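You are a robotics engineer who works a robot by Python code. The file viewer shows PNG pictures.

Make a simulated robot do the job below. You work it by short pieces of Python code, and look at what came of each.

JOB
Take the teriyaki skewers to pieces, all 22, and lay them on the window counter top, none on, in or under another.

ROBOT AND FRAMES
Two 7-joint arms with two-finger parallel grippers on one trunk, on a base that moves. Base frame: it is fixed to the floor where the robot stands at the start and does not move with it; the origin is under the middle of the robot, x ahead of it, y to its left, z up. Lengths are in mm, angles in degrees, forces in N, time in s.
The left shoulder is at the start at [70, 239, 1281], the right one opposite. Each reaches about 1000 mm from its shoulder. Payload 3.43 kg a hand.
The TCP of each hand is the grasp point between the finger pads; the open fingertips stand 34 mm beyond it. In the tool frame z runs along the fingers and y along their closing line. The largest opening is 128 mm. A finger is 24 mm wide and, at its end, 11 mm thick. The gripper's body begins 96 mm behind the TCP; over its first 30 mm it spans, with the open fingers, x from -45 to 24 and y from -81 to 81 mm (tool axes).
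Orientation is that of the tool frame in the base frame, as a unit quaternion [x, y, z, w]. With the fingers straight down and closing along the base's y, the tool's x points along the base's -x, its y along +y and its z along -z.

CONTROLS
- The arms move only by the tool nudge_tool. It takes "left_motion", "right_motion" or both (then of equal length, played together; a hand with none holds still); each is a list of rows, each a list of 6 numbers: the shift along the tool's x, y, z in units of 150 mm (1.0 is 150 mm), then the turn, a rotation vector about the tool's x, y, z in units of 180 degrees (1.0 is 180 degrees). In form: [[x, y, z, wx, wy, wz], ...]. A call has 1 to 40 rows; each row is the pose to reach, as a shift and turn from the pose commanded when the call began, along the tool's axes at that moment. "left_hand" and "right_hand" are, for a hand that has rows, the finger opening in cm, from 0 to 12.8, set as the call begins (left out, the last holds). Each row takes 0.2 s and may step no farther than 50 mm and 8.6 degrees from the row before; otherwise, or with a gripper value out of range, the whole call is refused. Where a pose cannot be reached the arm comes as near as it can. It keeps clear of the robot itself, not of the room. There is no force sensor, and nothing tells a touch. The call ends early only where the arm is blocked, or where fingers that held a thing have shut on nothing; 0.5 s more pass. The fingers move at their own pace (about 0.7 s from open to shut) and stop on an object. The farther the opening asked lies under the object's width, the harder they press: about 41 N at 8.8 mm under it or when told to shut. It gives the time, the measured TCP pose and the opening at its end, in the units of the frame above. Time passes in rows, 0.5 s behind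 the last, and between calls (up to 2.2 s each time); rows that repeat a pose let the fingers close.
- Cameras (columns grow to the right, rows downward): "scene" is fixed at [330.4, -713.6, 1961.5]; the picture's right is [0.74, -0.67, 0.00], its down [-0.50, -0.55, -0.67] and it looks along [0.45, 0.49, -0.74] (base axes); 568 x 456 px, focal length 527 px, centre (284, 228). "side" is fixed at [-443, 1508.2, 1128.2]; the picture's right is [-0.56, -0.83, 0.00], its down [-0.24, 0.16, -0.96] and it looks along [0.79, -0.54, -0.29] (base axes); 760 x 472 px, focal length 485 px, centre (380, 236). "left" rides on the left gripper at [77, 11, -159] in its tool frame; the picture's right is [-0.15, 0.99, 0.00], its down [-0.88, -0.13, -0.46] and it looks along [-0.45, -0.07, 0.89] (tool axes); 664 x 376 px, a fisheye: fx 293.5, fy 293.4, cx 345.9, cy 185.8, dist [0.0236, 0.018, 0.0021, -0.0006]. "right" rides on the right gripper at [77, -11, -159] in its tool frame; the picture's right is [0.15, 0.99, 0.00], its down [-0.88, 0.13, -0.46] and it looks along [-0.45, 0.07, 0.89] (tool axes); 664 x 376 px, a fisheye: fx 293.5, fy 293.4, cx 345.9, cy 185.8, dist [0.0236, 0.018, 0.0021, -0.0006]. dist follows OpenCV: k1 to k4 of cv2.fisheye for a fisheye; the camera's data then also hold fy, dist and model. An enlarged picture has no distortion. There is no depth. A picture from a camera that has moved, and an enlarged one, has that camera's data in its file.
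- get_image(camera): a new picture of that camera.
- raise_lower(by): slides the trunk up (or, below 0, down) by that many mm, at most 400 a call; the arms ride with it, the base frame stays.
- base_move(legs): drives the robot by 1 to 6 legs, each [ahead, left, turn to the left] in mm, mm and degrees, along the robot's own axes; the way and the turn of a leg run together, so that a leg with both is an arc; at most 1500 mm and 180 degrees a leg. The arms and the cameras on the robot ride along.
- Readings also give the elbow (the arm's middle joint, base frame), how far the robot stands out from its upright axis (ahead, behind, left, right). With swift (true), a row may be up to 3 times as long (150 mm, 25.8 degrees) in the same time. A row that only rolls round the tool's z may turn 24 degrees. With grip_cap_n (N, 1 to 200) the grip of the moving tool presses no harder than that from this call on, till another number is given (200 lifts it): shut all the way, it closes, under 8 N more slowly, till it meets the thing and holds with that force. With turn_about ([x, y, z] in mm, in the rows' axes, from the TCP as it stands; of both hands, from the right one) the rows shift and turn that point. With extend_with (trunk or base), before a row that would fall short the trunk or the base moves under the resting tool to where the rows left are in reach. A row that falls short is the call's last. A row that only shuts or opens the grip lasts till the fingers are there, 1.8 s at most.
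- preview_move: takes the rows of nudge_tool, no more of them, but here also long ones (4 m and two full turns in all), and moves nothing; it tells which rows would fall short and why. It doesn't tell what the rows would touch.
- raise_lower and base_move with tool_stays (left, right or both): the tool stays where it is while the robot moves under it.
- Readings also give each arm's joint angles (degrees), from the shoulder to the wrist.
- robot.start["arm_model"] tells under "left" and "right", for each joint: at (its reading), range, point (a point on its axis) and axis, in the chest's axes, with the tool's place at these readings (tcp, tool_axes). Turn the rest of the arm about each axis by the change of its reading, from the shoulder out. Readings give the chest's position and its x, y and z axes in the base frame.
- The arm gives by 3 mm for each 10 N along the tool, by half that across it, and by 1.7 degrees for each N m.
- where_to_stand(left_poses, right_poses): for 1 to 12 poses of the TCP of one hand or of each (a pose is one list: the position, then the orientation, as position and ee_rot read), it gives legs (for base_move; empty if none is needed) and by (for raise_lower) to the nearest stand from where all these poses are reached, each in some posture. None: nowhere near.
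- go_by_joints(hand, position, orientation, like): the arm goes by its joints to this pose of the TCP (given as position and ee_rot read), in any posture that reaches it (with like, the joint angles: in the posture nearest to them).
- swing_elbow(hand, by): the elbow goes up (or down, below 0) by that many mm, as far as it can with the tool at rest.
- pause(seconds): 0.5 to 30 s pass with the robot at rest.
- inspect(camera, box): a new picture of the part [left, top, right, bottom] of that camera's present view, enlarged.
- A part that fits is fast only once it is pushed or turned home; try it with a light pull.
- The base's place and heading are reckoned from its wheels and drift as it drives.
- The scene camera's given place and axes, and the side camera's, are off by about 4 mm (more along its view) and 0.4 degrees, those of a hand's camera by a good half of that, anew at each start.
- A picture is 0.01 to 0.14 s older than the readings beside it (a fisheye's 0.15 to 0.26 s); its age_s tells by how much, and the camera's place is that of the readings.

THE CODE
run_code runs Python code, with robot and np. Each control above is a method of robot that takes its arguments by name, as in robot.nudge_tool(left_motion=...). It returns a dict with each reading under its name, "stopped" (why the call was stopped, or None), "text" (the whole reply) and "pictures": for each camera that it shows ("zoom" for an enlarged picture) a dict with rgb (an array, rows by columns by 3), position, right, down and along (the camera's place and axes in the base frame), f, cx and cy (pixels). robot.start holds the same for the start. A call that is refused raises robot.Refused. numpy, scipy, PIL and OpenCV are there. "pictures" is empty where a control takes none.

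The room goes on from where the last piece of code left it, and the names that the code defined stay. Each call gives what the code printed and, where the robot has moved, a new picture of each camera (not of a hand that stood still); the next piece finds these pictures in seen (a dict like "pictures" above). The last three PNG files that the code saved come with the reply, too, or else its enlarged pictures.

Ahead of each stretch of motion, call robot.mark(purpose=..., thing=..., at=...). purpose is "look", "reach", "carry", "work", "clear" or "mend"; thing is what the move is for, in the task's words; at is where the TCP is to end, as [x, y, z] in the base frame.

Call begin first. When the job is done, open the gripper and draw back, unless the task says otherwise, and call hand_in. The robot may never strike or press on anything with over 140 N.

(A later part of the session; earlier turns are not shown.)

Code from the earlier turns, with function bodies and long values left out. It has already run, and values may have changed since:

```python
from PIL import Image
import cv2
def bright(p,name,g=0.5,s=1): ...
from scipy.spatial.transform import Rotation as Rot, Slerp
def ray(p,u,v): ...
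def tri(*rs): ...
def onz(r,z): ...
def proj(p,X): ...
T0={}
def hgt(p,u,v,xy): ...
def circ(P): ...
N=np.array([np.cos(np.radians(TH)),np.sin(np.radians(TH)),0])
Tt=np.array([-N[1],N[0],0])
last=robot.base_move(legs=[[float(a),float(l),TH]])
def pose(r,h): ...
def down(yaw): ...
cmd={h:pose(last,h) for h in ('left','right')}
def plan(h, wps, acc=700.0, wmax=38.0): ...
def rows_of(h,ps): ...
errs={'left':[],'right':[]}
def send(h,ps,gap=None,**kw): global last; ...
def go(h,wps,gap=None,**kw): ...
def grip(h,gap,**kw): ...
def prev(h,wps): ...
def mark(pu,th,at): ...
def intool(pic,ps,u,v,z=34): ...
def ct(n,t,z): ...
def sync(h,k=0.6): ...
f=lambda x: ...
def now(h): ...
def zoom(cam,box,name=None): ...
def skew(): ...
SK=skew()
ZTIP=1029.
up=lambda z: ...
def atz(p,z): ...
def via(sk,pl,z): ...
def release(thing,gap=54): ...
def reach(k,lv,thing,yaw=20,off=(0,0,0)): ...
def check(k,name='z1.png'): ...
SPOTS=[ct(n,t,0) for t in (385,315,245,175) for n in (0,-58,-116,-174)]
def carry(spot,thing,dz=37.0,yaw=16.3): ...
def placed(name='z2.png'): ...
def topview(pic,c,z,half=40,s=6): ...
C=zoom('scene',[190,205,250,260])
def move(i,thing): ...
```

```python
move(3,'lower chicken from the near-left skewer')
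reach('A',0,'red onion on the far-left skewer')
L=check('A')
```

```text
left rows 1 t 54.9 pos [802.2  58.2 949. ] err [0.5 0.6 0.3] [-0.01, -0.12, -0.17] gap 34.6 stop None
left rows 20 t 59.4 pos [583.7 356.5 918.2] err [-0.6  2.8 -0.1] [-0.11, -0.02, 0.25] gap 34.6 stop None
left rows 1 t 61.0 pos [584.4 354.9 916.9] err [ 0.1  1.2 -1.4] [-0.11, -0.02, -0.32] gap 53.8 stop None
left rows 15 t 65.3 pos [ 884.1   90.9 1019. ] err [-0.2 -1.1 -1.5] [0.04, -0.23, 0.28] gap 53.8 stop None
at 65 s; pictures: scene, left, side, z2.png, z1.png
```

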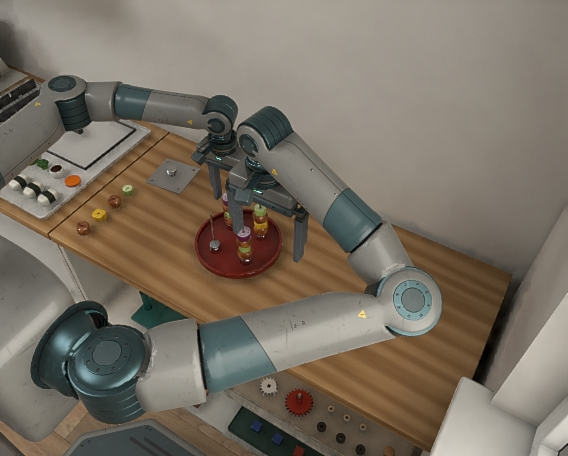

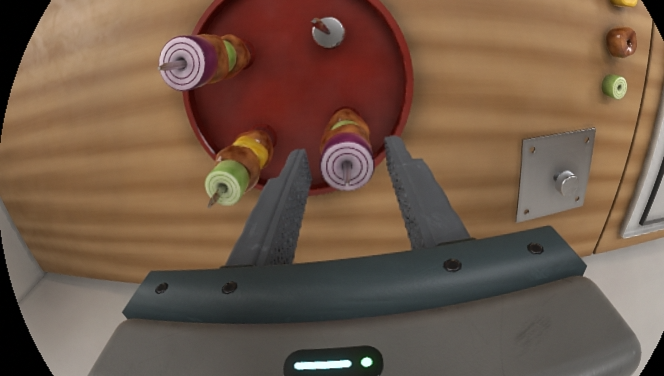

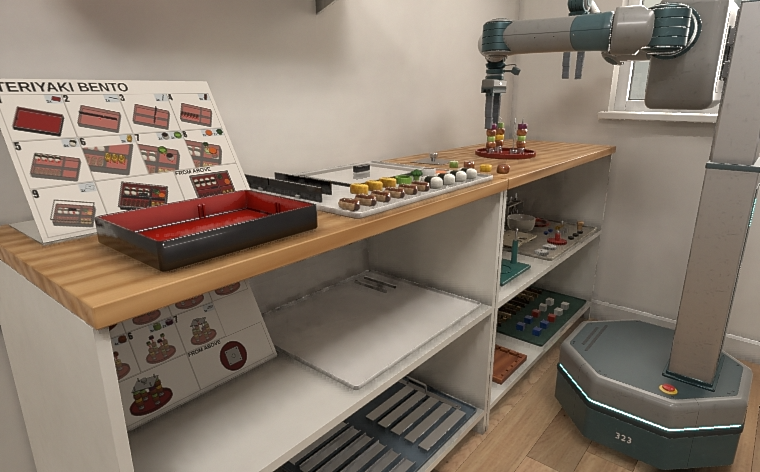

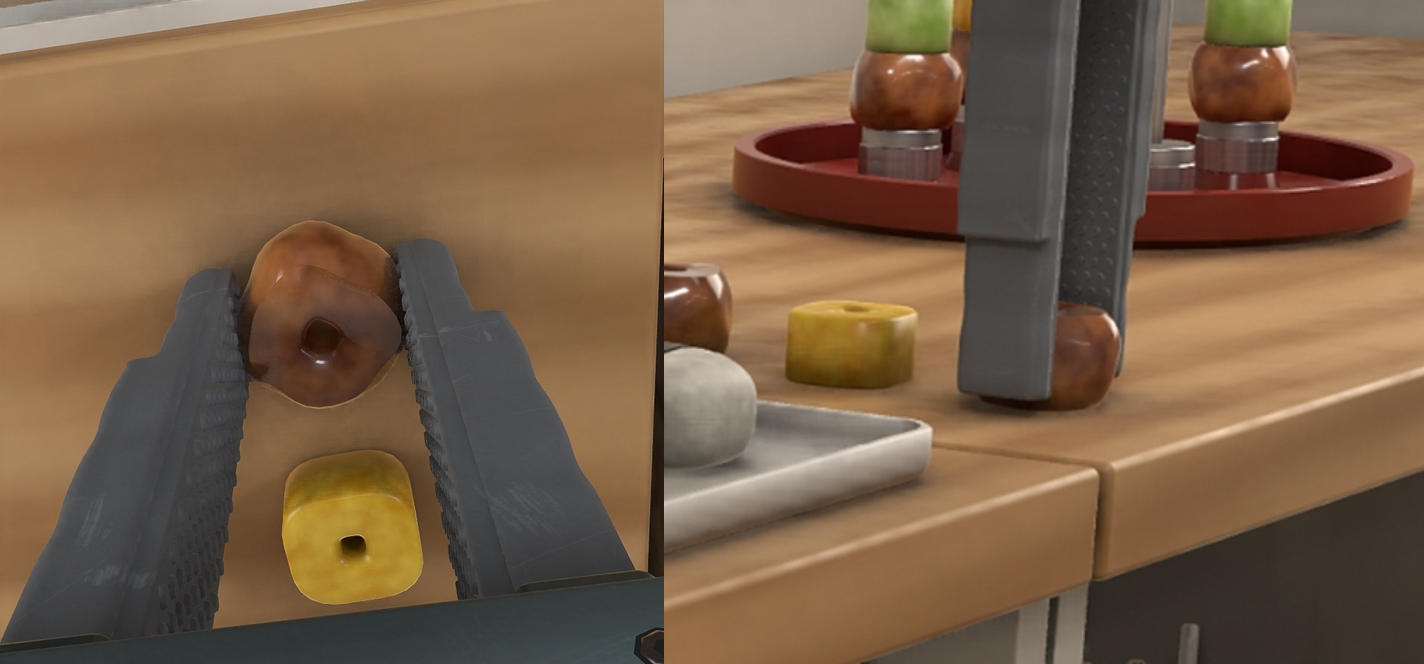

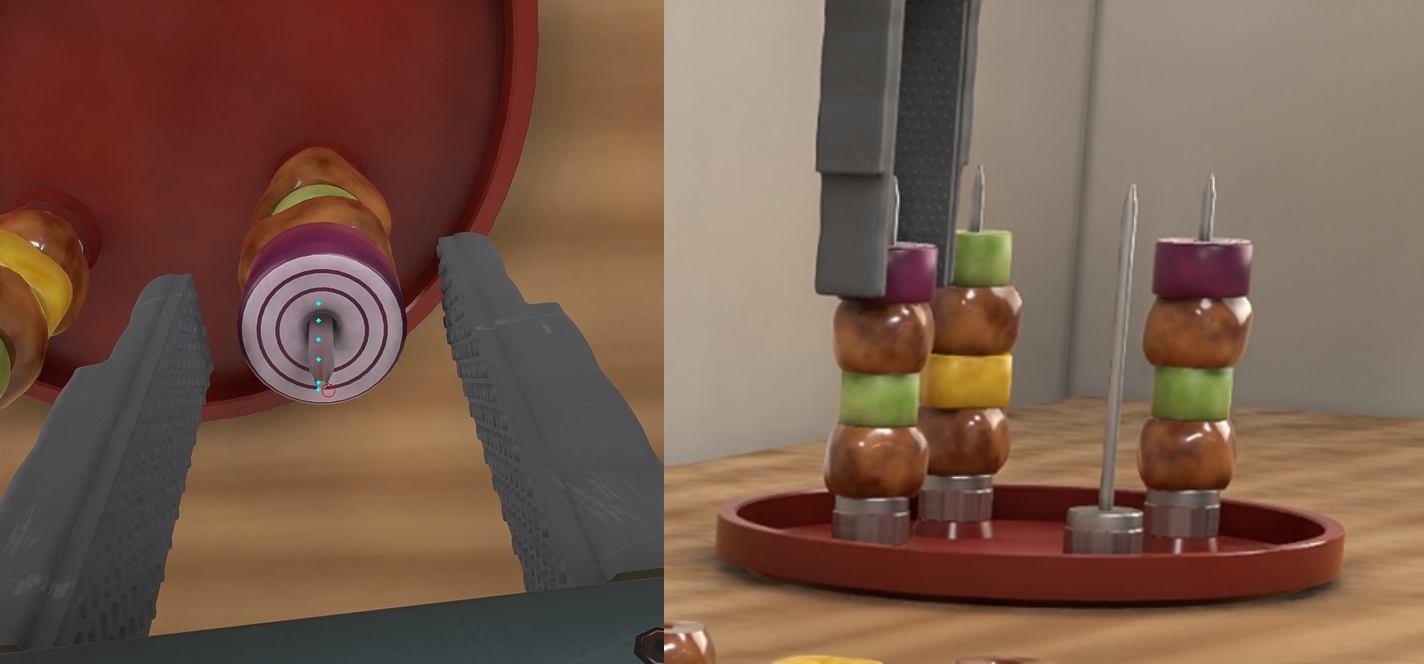

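```python
LB=zoom('left',[140,5,370,220],'z3.png')
print({k:proj(LB,atz(SK[k],ZTIP))[0] for k in SK})
move(4,'red onion from the far-left skewer')
reach('A',1,'upper chicken on the far-left skewer')
L=check('A')
```

```text
{'A': array([612.6, 555.1]), 'B': array([293.3, 607.3]), 'C': array([123.7, 254.8]), 'D': array([531.5, 166.3])}
left rows 1 t 66.5 pos [ 885.1   91.8 1019.9] err [0.9 0.5 0.3] [0.17, 0.33, 0.06] gap 34.3 stop None
left rows 15 t 70.8 pos [770.2 335.6 918.5] err [-0.8  0.3  0.2] [0.02, -0.11, -0.09] gap 34.3 stop None
left rows 1 t 71.4 pos [769.9 335.7 918.5] err [-1.1  0.4  0.2] [0.0, 0.0, -0.09] gap 53.3 stop None
left rows 13 t 75.1 pos [883.4  91.6 993.6] err [-0.9 -0.4 -0.4] [0.09, 0.13, 0.04] gap 53.3 stop None
at 75 s; pictures: scene, left, side, z3.png, z2.png, z1.png
```

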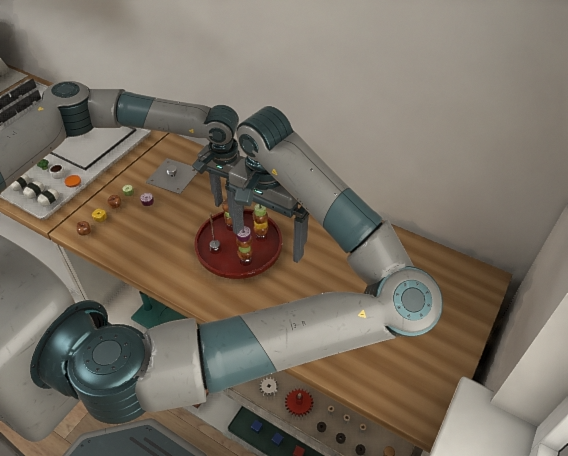

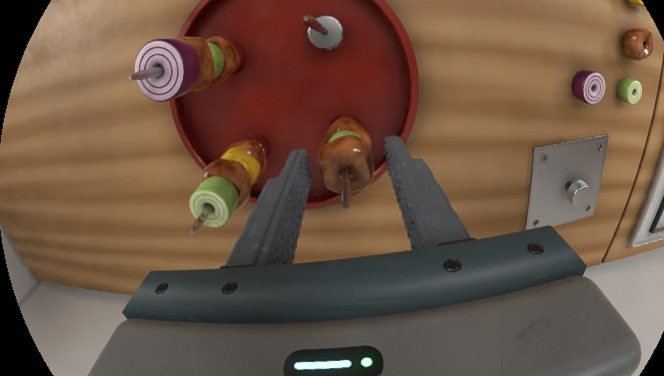

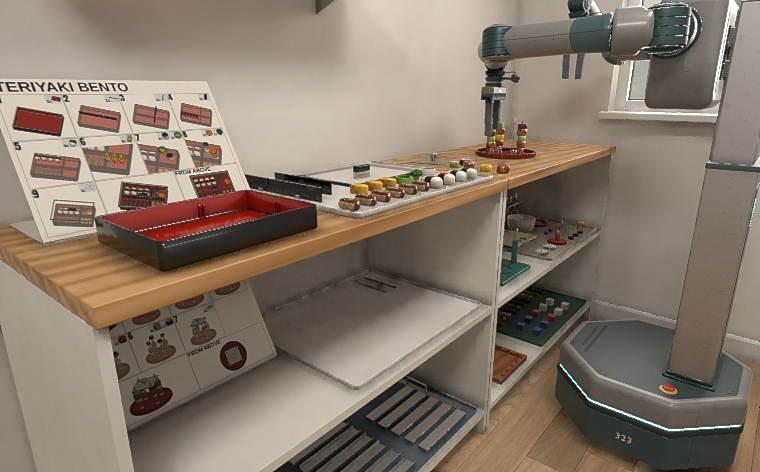

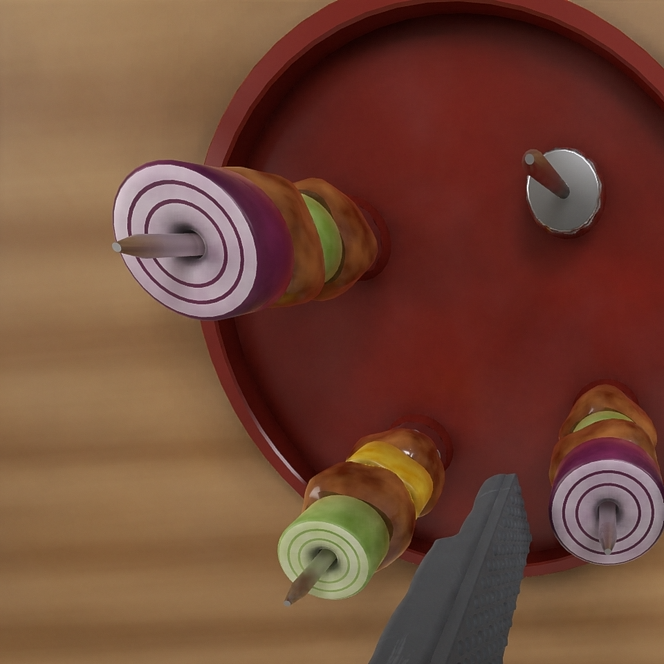

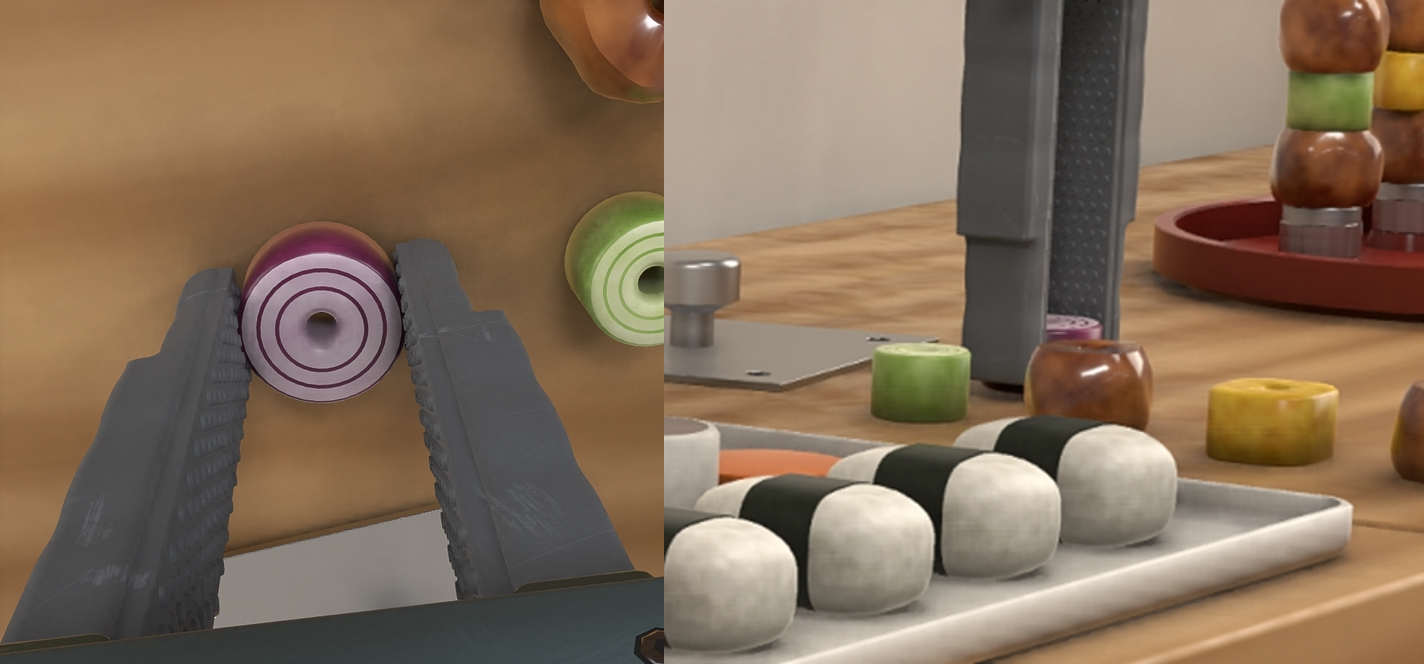

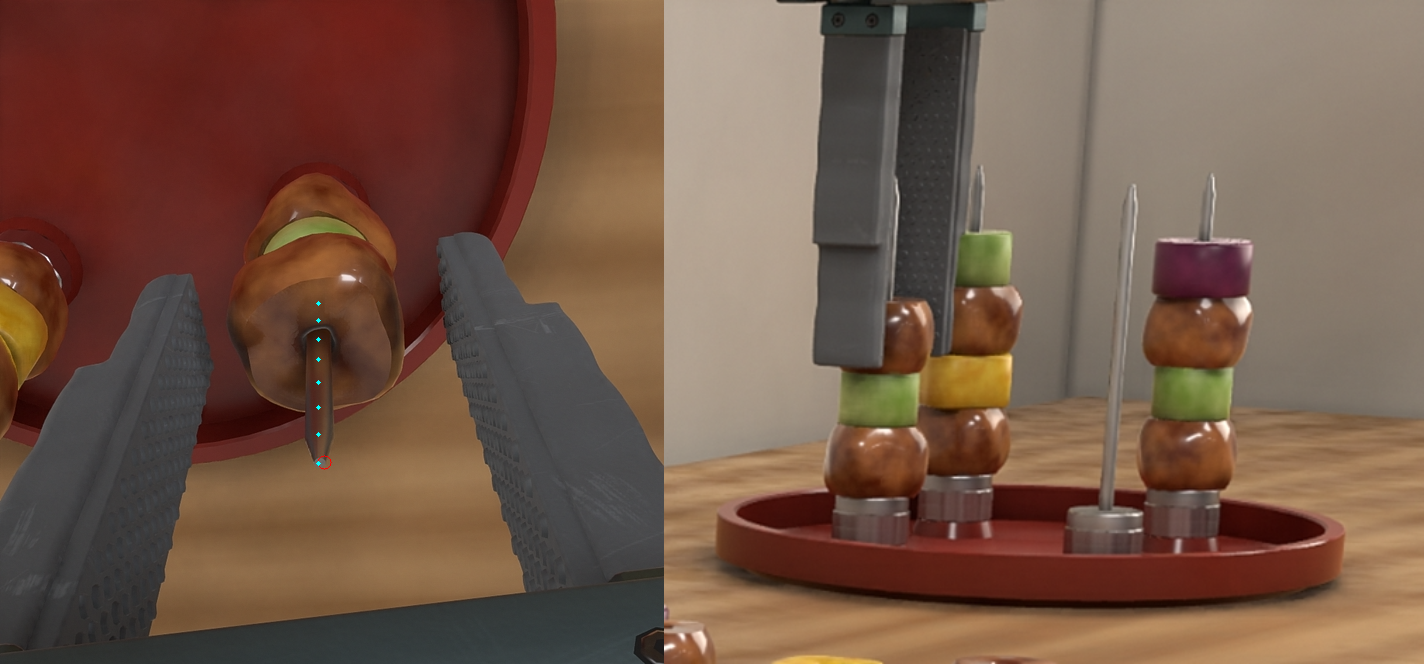

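```python
for k,uv in dict(A=(607,552),B=(288,603),C=(117,247),D=(530,158)).items(): print(k,onz(ray(LB,*uv),ZTIP)-SK[k])
SK['A']=SK['A']+[0,-0.6,0];SK['B']=SK['B']+[-0.3,-0.8,0];SK['C']=SK['C']+[-0.3,-0.8,0]
move(5,'upper chicken from the far-left skewer')
reach('A',2,'leek on the far-left skewer')
L=check('A')
```

```text
A [  -0.6   -1.7 1029. ]
B [  -1.2   -1.4 1029. ]
C [  -1.3   -1.2 1029. ]
D [  -1.4   -0.5 1029. ]
left rows 1 t 76.5 pos [883.7  91.8 993.5] err [-0.1  0.  -0.3] [-0.09, 0.3, -0.2] gap 34.4 stop None
left rows 16 t 81.0 pos [715.8 321.1 918.7] err [0.5 2.  0.4] [-0.03, 0.23, -0.09] gap 34.4 stop None
left rows 1 t 81.6 pos [716.2 320.6 918.7] err [0.9 1.5 0.4] [-0.05, 0.34, -0.09] gap 54.6 stop None
left rows 14 t 85.5 pos [885.7  92.4 974.6] err [1.4 1.  0.6] [0.11, 0.02, 0.15] gap 54.6 stop None
at 86 s; pictures: scene, left, side, z2.png, z1.png
```

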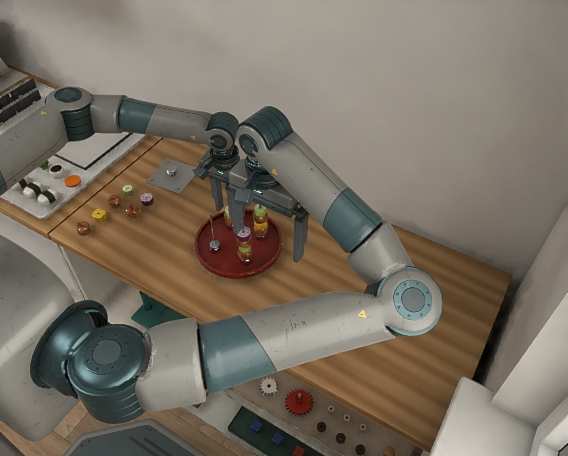

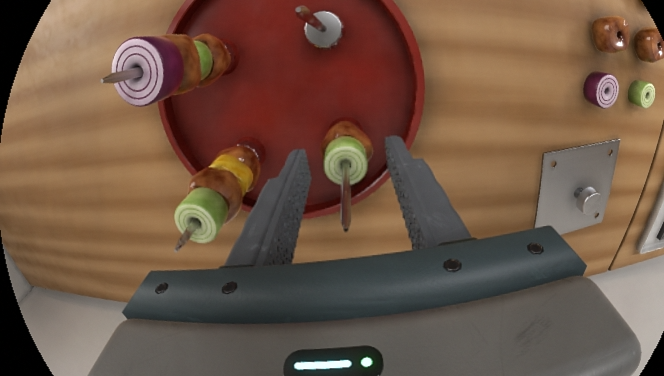

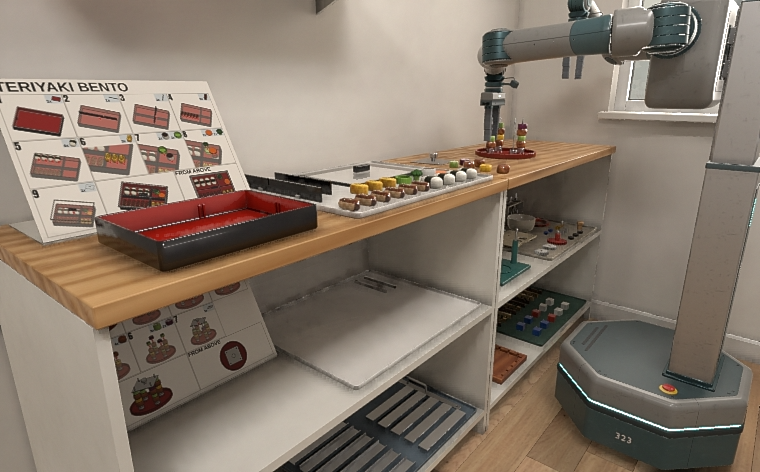

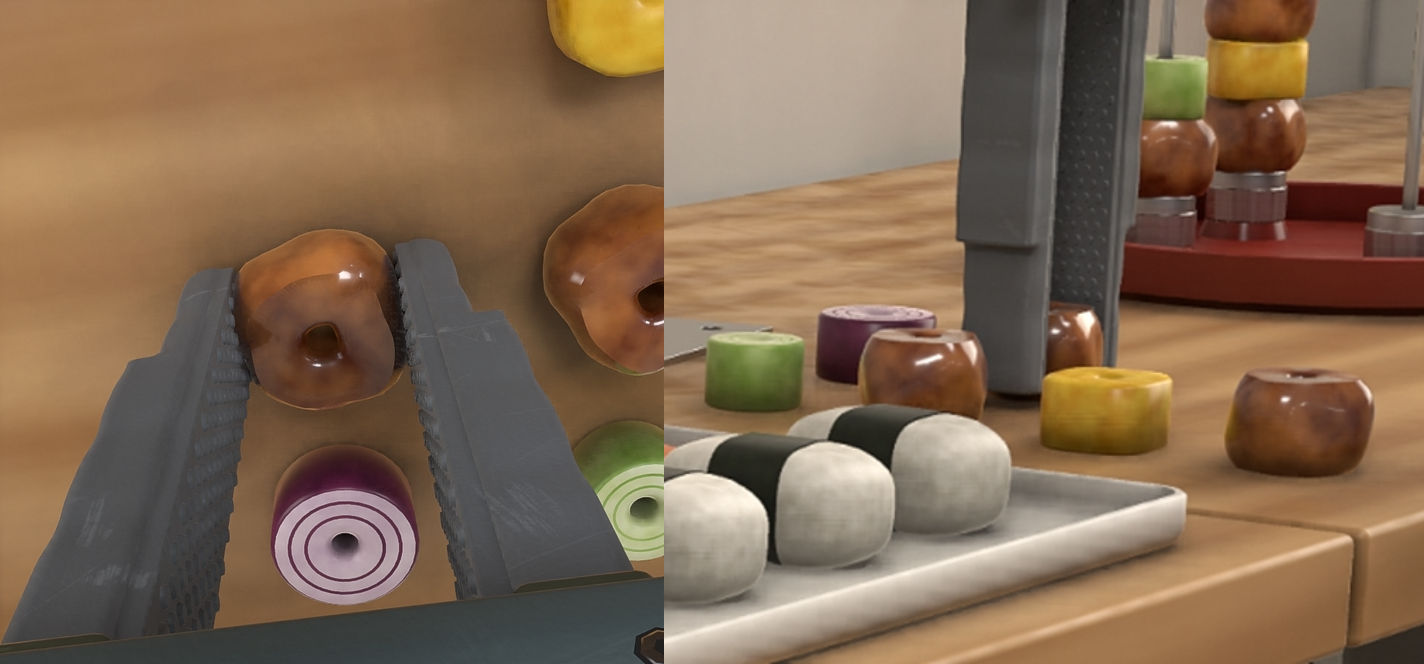

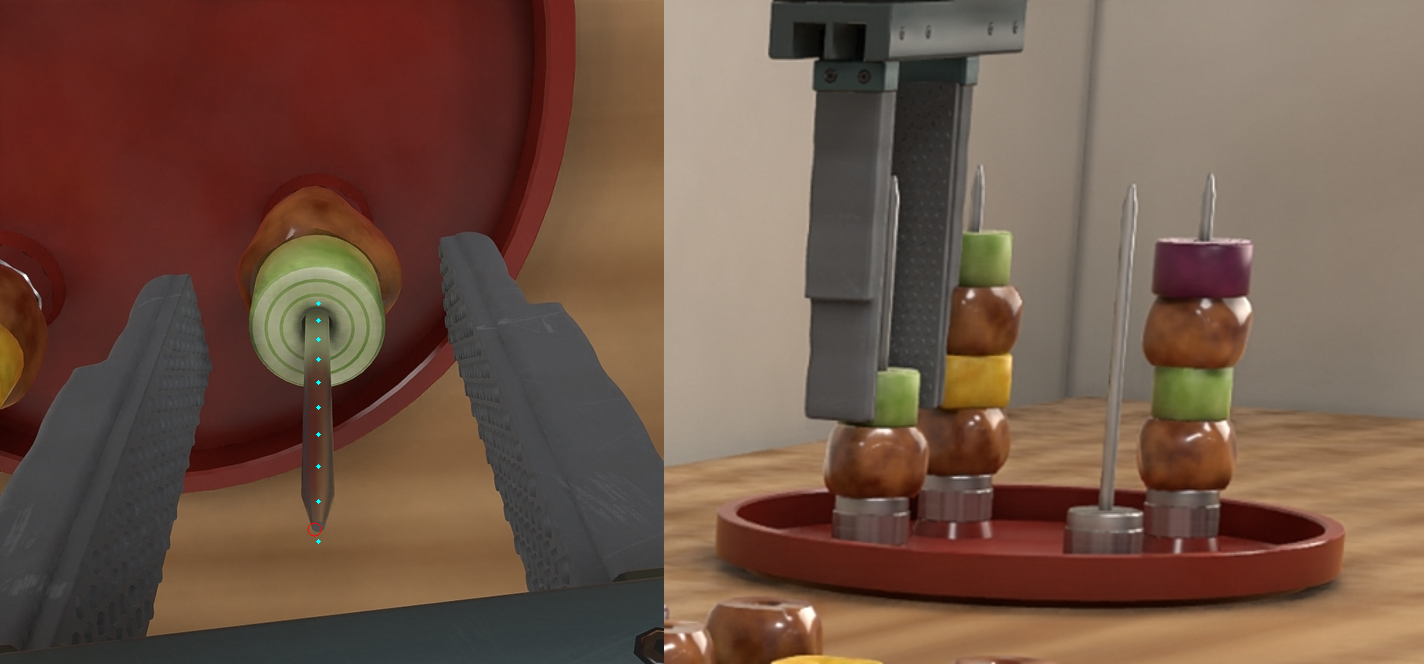

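```python
move(6,'leek from the far-left skewer')
reach('A',3,'lower chicken on the far-left skewer')
L=check('A')
```

```text
left rows 1 t 86.9 pos [885.6  92.6 975.1] err [0.4 0.6 0.7] [-0.37, -0.07, -0.01] gap 27.4 stop None
left rows 18 t 91.9 pos [658.6 303.9 920. ] err [-1.1  1.1  1.7] [0.11, 0.02, 0.14] gap 27.1 stop None
left rows 1 t 92.5 pos [658.1 304.2 920.1] err [-1.6  1.4  1.8] [-0.02, 0.11, 0.14] gap 53.8 stop None
left rows 15 t 96.8 pos [883.   92.3 948.5] err [-1.3  0.9  0.5] [0.0, 0.0, -0.55] gap 53.8 stop None
at 97 s; pictures: scene, left, side, z2.png, z1.png
```

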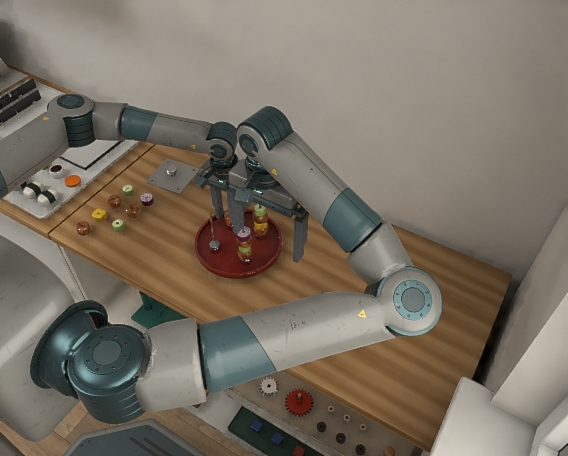

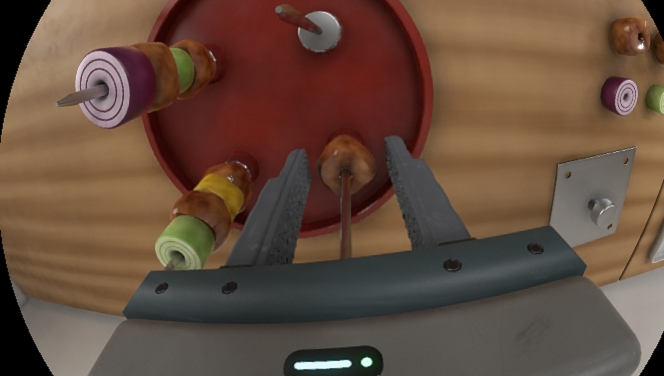

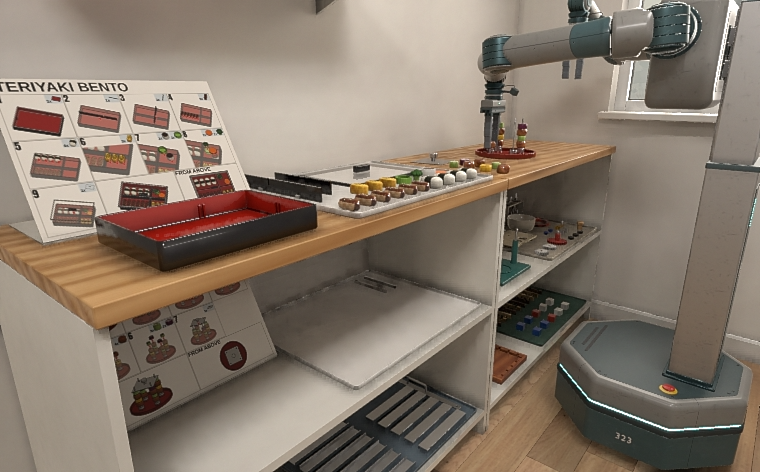

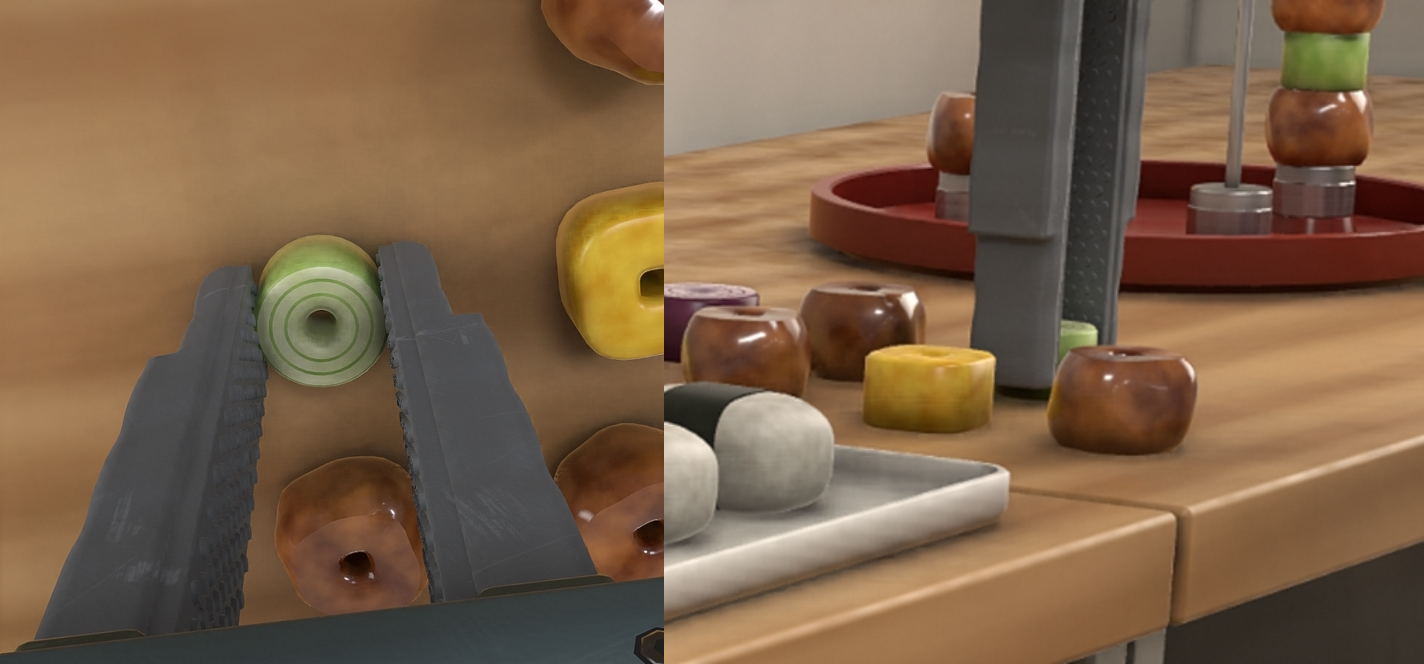

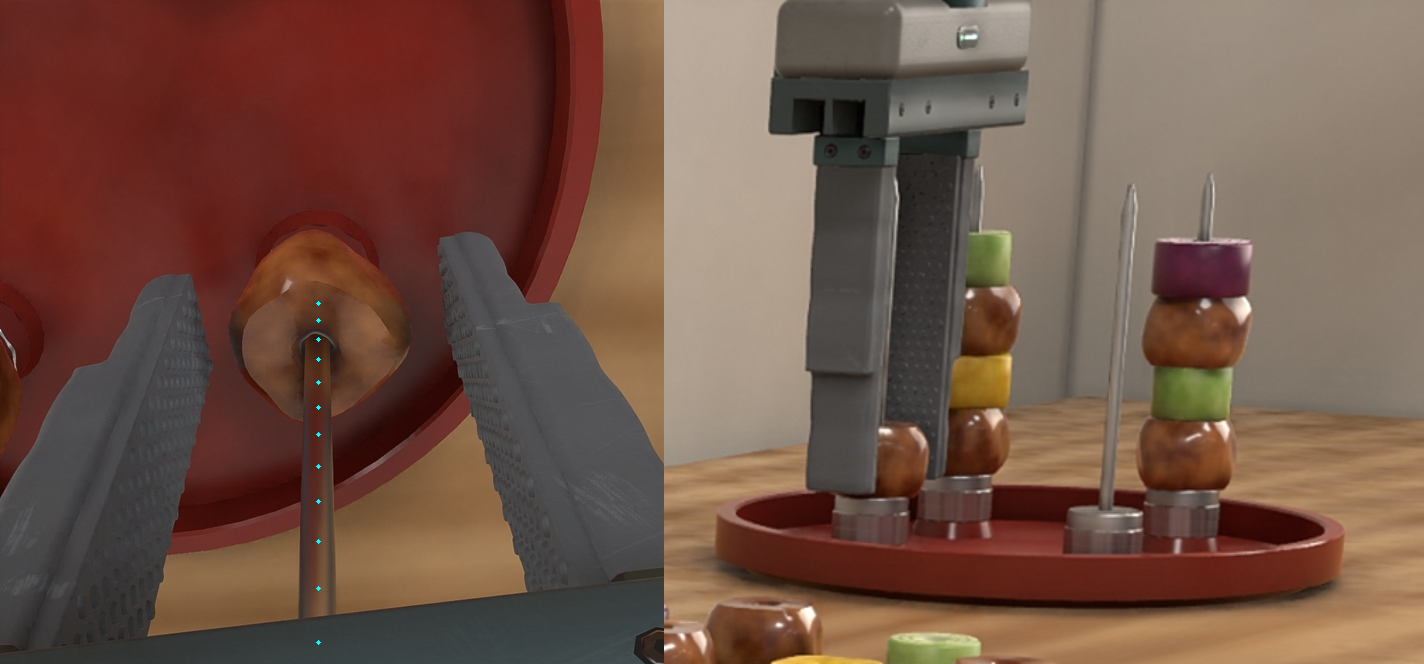

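```python
def sync(h,k=0.25):
    _,dp,dr=errs[h][-1]
    cmd[h]=(cmd[h][0]+k*dp,Rot.from_rotvec(np.radians(dr)*k*0.5)*cmd[h][1])
for k in 'BC':
    prev('left',[(atz(SK['A'],1102),None,230,10),(atz(SK[k],1102),down(20),230,10),(atz(SK[k],948),None,230,0)])
move(7,'lower chicken from the far-left skewer')
reach('B',0,'leek on the far-right skewer')
L=check('B')
```

```text
every row is in reach
every row is in reach
left rows 1 t 97.8 pos [883.1  92.1 948.2] err [-0.4  0.2 -0.1] [-0.04, 0.23, -0.14] gap 37.1 stop None
left rows 20 t 102.5 pos [602.7 287.7 918.1] err [-1.3  1.2 -0.2] [0.0, 0.0, -0.2] gap 36.9 stop None
left rows 1 t 103.9 pos [603.2 286.4 916.1] err [-0.8 -0.1 -2.2] [-0.13, 0.1, -0.2] gap 53.9 stop None
left rows 16 t 108.3 pos [ 917.2    5.8 1020.5] err [-0.9 -1.5  0. ] [-0.13, 0.09, -0.19] gap 53.9 stop None
at 108 s; pictures: scene, left, side, z2.png, z1.png
```

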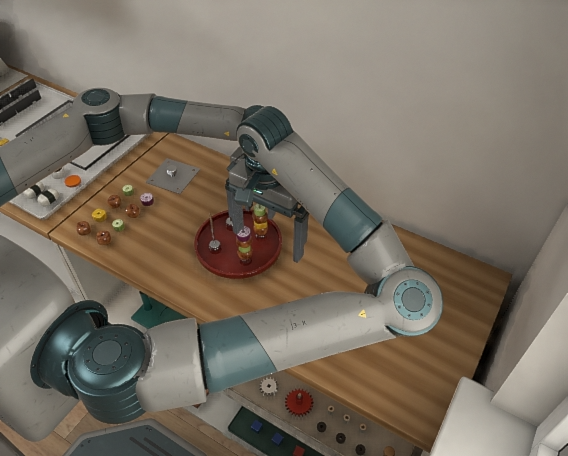

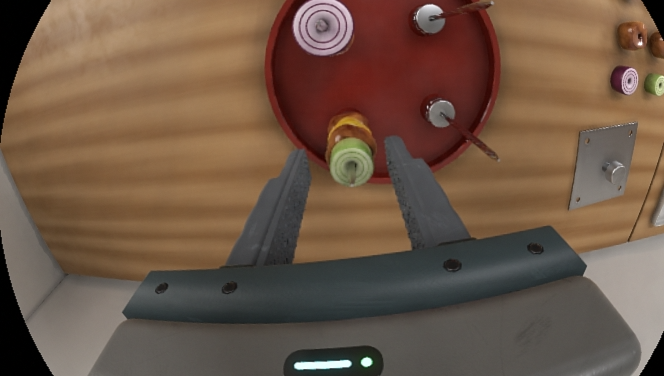

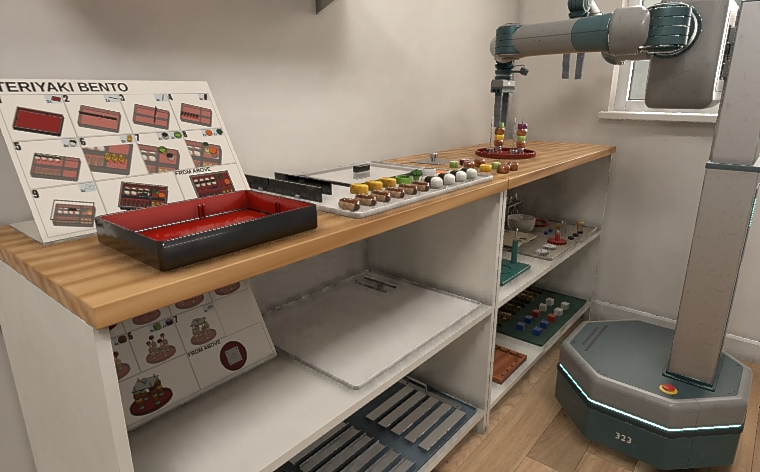

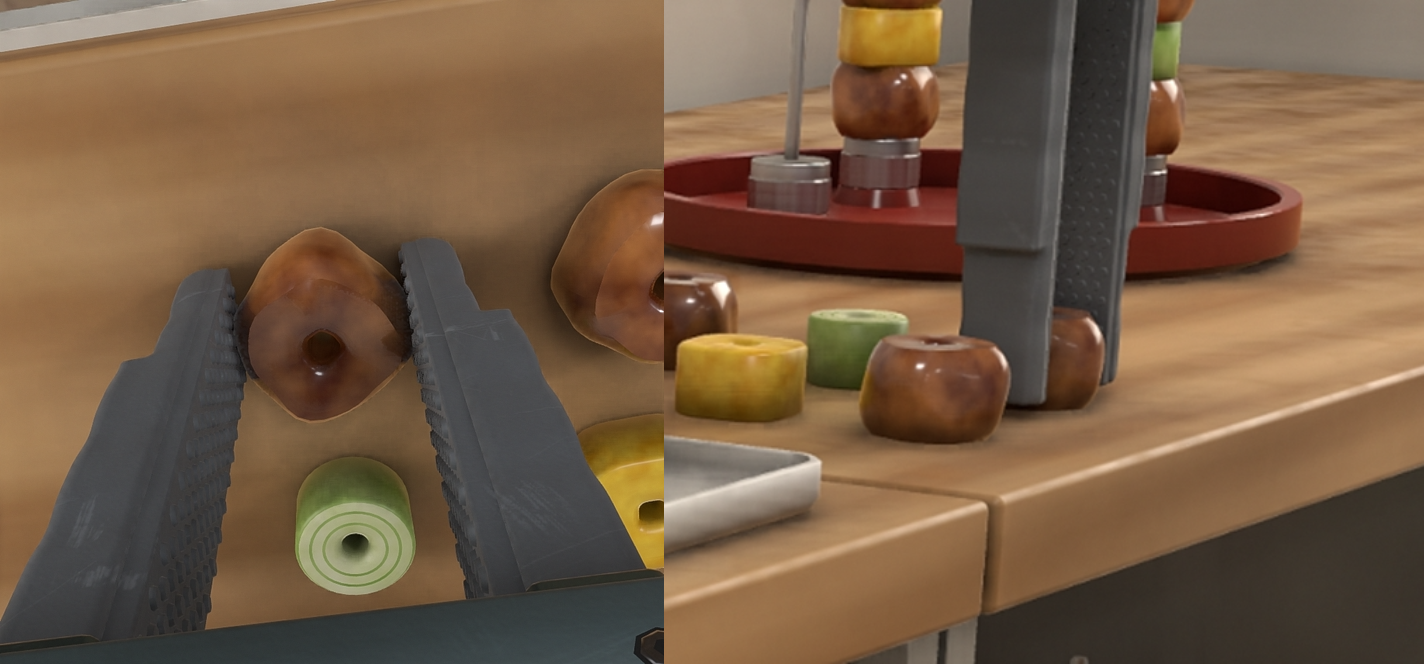

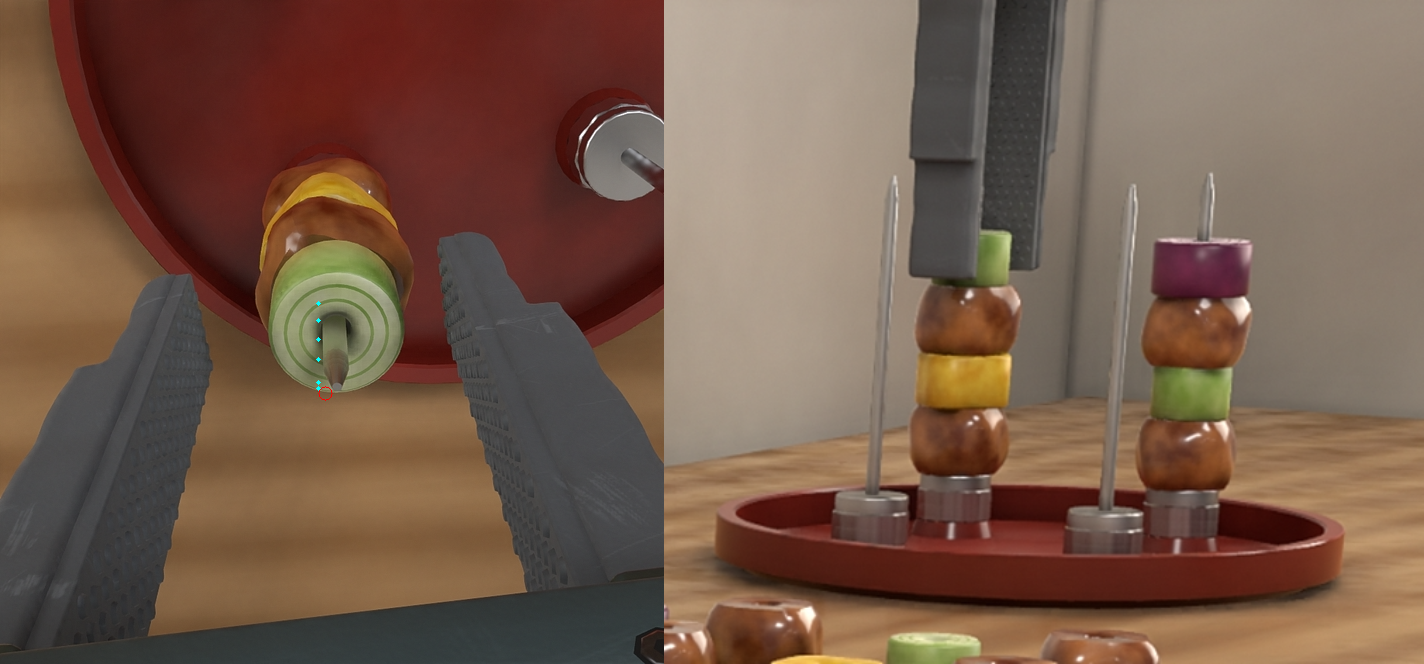

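```python
def trim(dy,dx=0,dz=0):
    p,R=cmd['left'];send('left',[(p+R.apply([dx,dy,dz]),R)])
LC=zoom('left',[270,0,520,200],'z3.png')
print({k:proj(LC,atz(SK[k],ZTIP))[0] for k in SK})
trim(2.8,0,0.8)
SK['B']=SK['B']+down(20).apply([0.3,2.0,0])
move(8,'leek from the far-right skewer')
reach('B',1,'upper chicken on the far-right skewer',off=(0,0,-0.5))
L=check('B')
```

```text
{'A': array([532.1, 517.7]), 'B': array([192.4, 573.1]), 'C': array([114.3, 195.3]), 'D': array([561.1,  99.9])}
left rows 1 t 109.0 pos [ 916.8    7.7 1020.2] err [-0.1 -1.8  0.5] [-0.12, 0.08, -0.17] gap 53.9 stop None
left rows 1 t 110.5 pos [ 918.2    9.8 1019.4] err [ 1.3  0.3 -0.3] [-0.23, 0.06, -0.28] gap 26.4 stop None
left rows 16 t 114.7 pos [792.4 269.7 917.2] err [ 1.8  1.5 -1.1] [-0.11, -0.02, 0.03] gap 26.4 stop None
left rows 1 t 115.3 pos [792.9 268.9 918.4] err [2.3 0.7 0.1] [-0.13, 0.1, 0.03] gap 53.4 stop None
left rows 14 t 119.1 pos [919.2   8.2 993.6] err [ 2.1 -0.8  0.1] [0.0, 0.0, 0.15] gap 53.4 stop None
at 119 s; pictures: scene, left, side, z3.png, z2.png, z1.png
```

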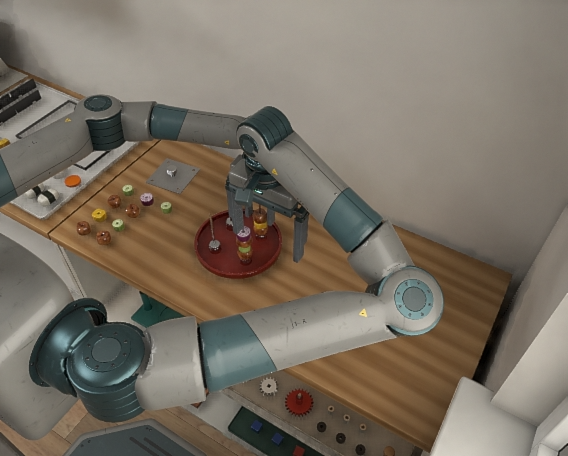

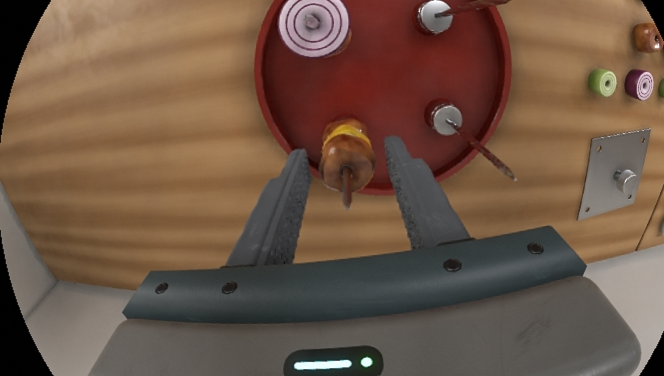

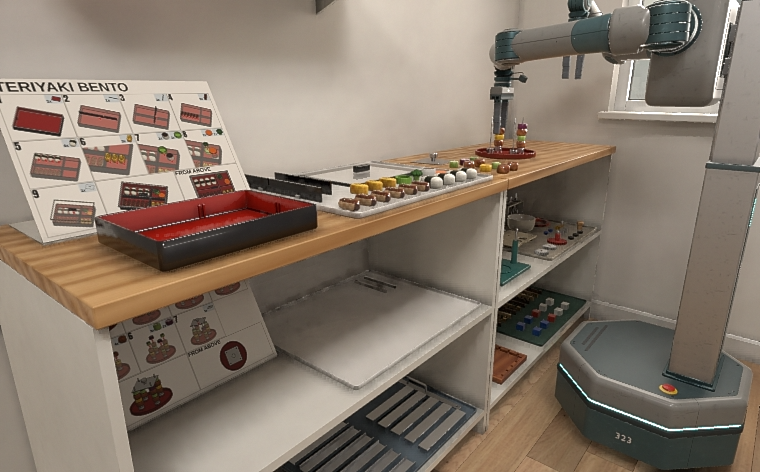

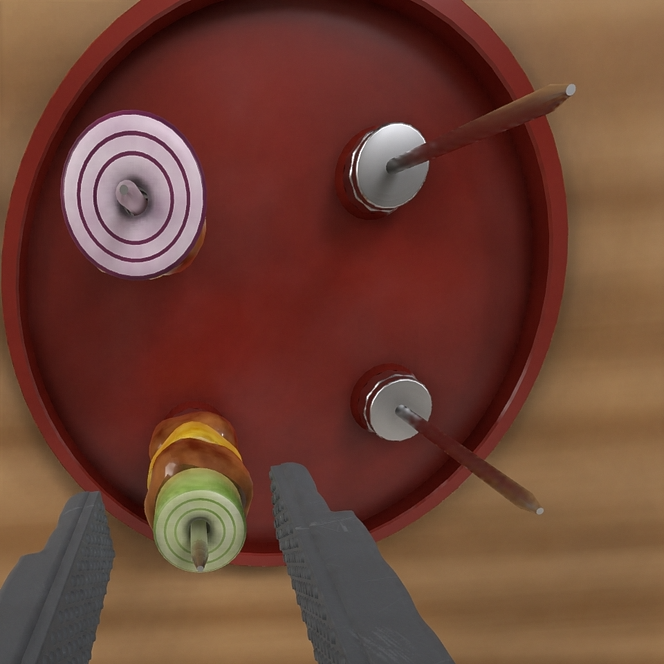

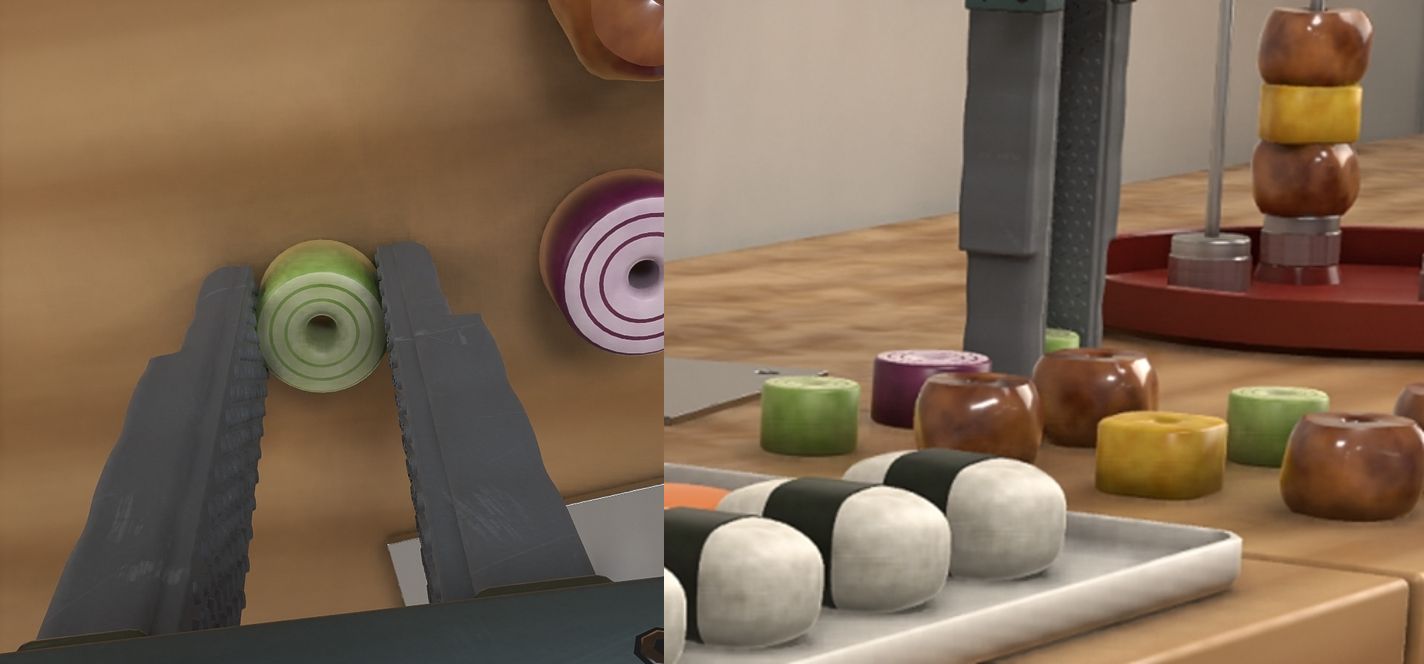

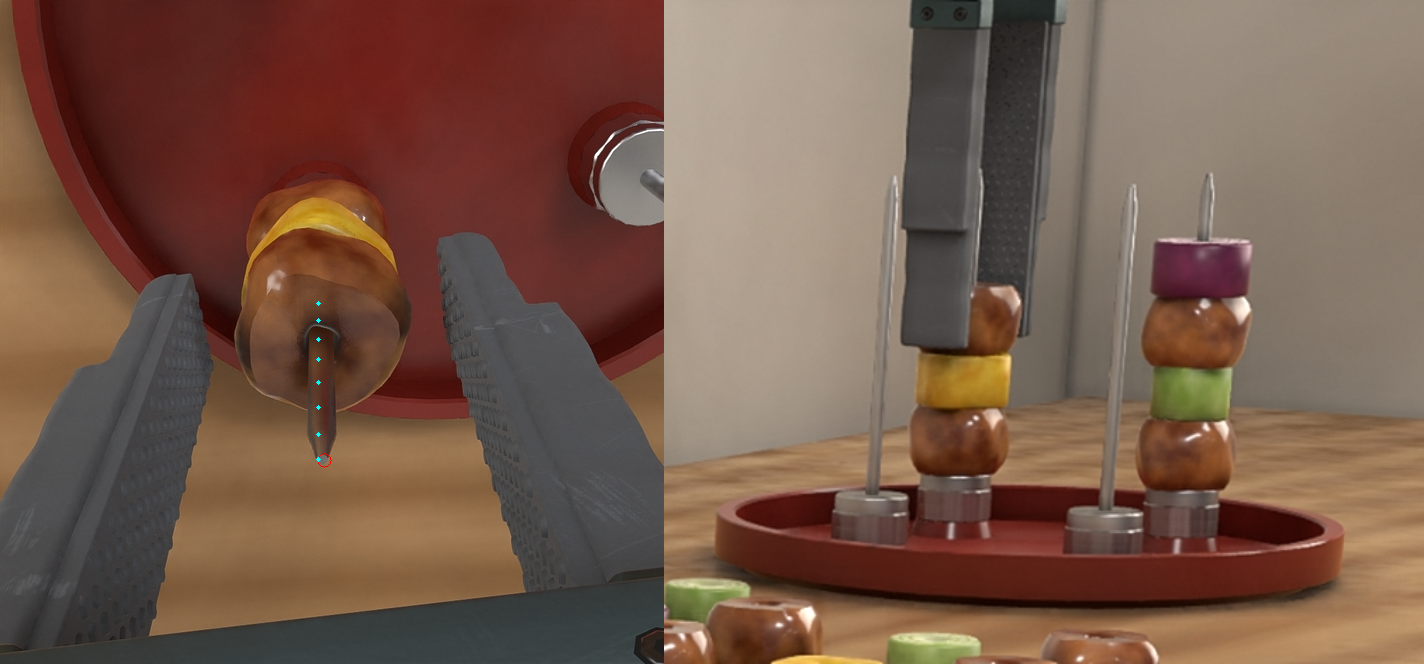

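```python
for k,uv in dict(A=(540,511),B=(200,568),C=(123,187),D=(571,90)).items(): print(k,onz(ray(LC,*uv),ZTIP),SK[k])
move(9,'upper chicken from the far-right skewer')
C=zoom('scene',[232,195,292,250])
Image.fromarray(np.hstack([cv2.resize(C['rgb'],(598,480)),topview(C,T0['B'],952.5)])).save('z1.png')
print(last['text'])
```

```text
A [ 882.2   92.6 1029. ] [884.3  91.4   0. ]
B [ 916.2    9.  1029. ] [917.1   9.    0. ]
C [ 832.3  -25.3 1029. ] [834.2 -26.8   0. ]
D [ 798.7   58.5 1029. ] [800.6  57.3   0. ]
left rows 1 t 120.3 pos [917.7   9.6 994.5] err [0.  0.8 1. ] [-0.02, 0.11, 0.02] gap 35.3 stop None
left rows 17 t 124.3 pos [735.2 253.7 917.7] err [ 0.2  1.8 -0.6] [0.02, -0.11, -0.09] gap 35.3 stop None
left rows 1 t 125.3 pos [734.1 252.1 917.3] err [-0.9  0.2 -1. ] [0.13, -0.1, -0.09] gap 54.2 stop None
clock: 125.3
left_position: [734.1, 252.1, 917.3]
left_ee_rot: [-0.141, 0.99, 0.001, 0.001]
left_finger_gap: 54.2
left_joint angles: [78.5, 41.7, -94.9, 109.2, -102.6, 81.0, -110.5]
left_elbow: [505.9, 497.7, 1217.4]
right_position: [763.1, -199.0, 1200.4]
right_ee_rot: [-0.136, 0.991, 0.0, -0.001]
right_finger_gap: 127.9
right_joint angles: [87.6, 47.1, -58.7, 125.4, -73.3, 114.8, -98.6]
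right_elbow: [762.4, -505.6, 1288.7]
left joints allow a turn about the tool's z of: [60.0, -290.0]
trunk travel left (down, up): [-765.0, 175.0]
robot x, y, heading: [249.9, -90.0, 15.5]
stands out: [608.0, 299.0, 571.0, 617.0]
chest position: [257.1, -90.5, 1286.0]
chest axes: [[0.9633, 0.2685, -0.004], [-0.2685, 0.9633, 0.0001], [0.0039, 0.0009, 1.0]]
at 125 s; pictures: scene, left, side, z2.png, z1.png
```

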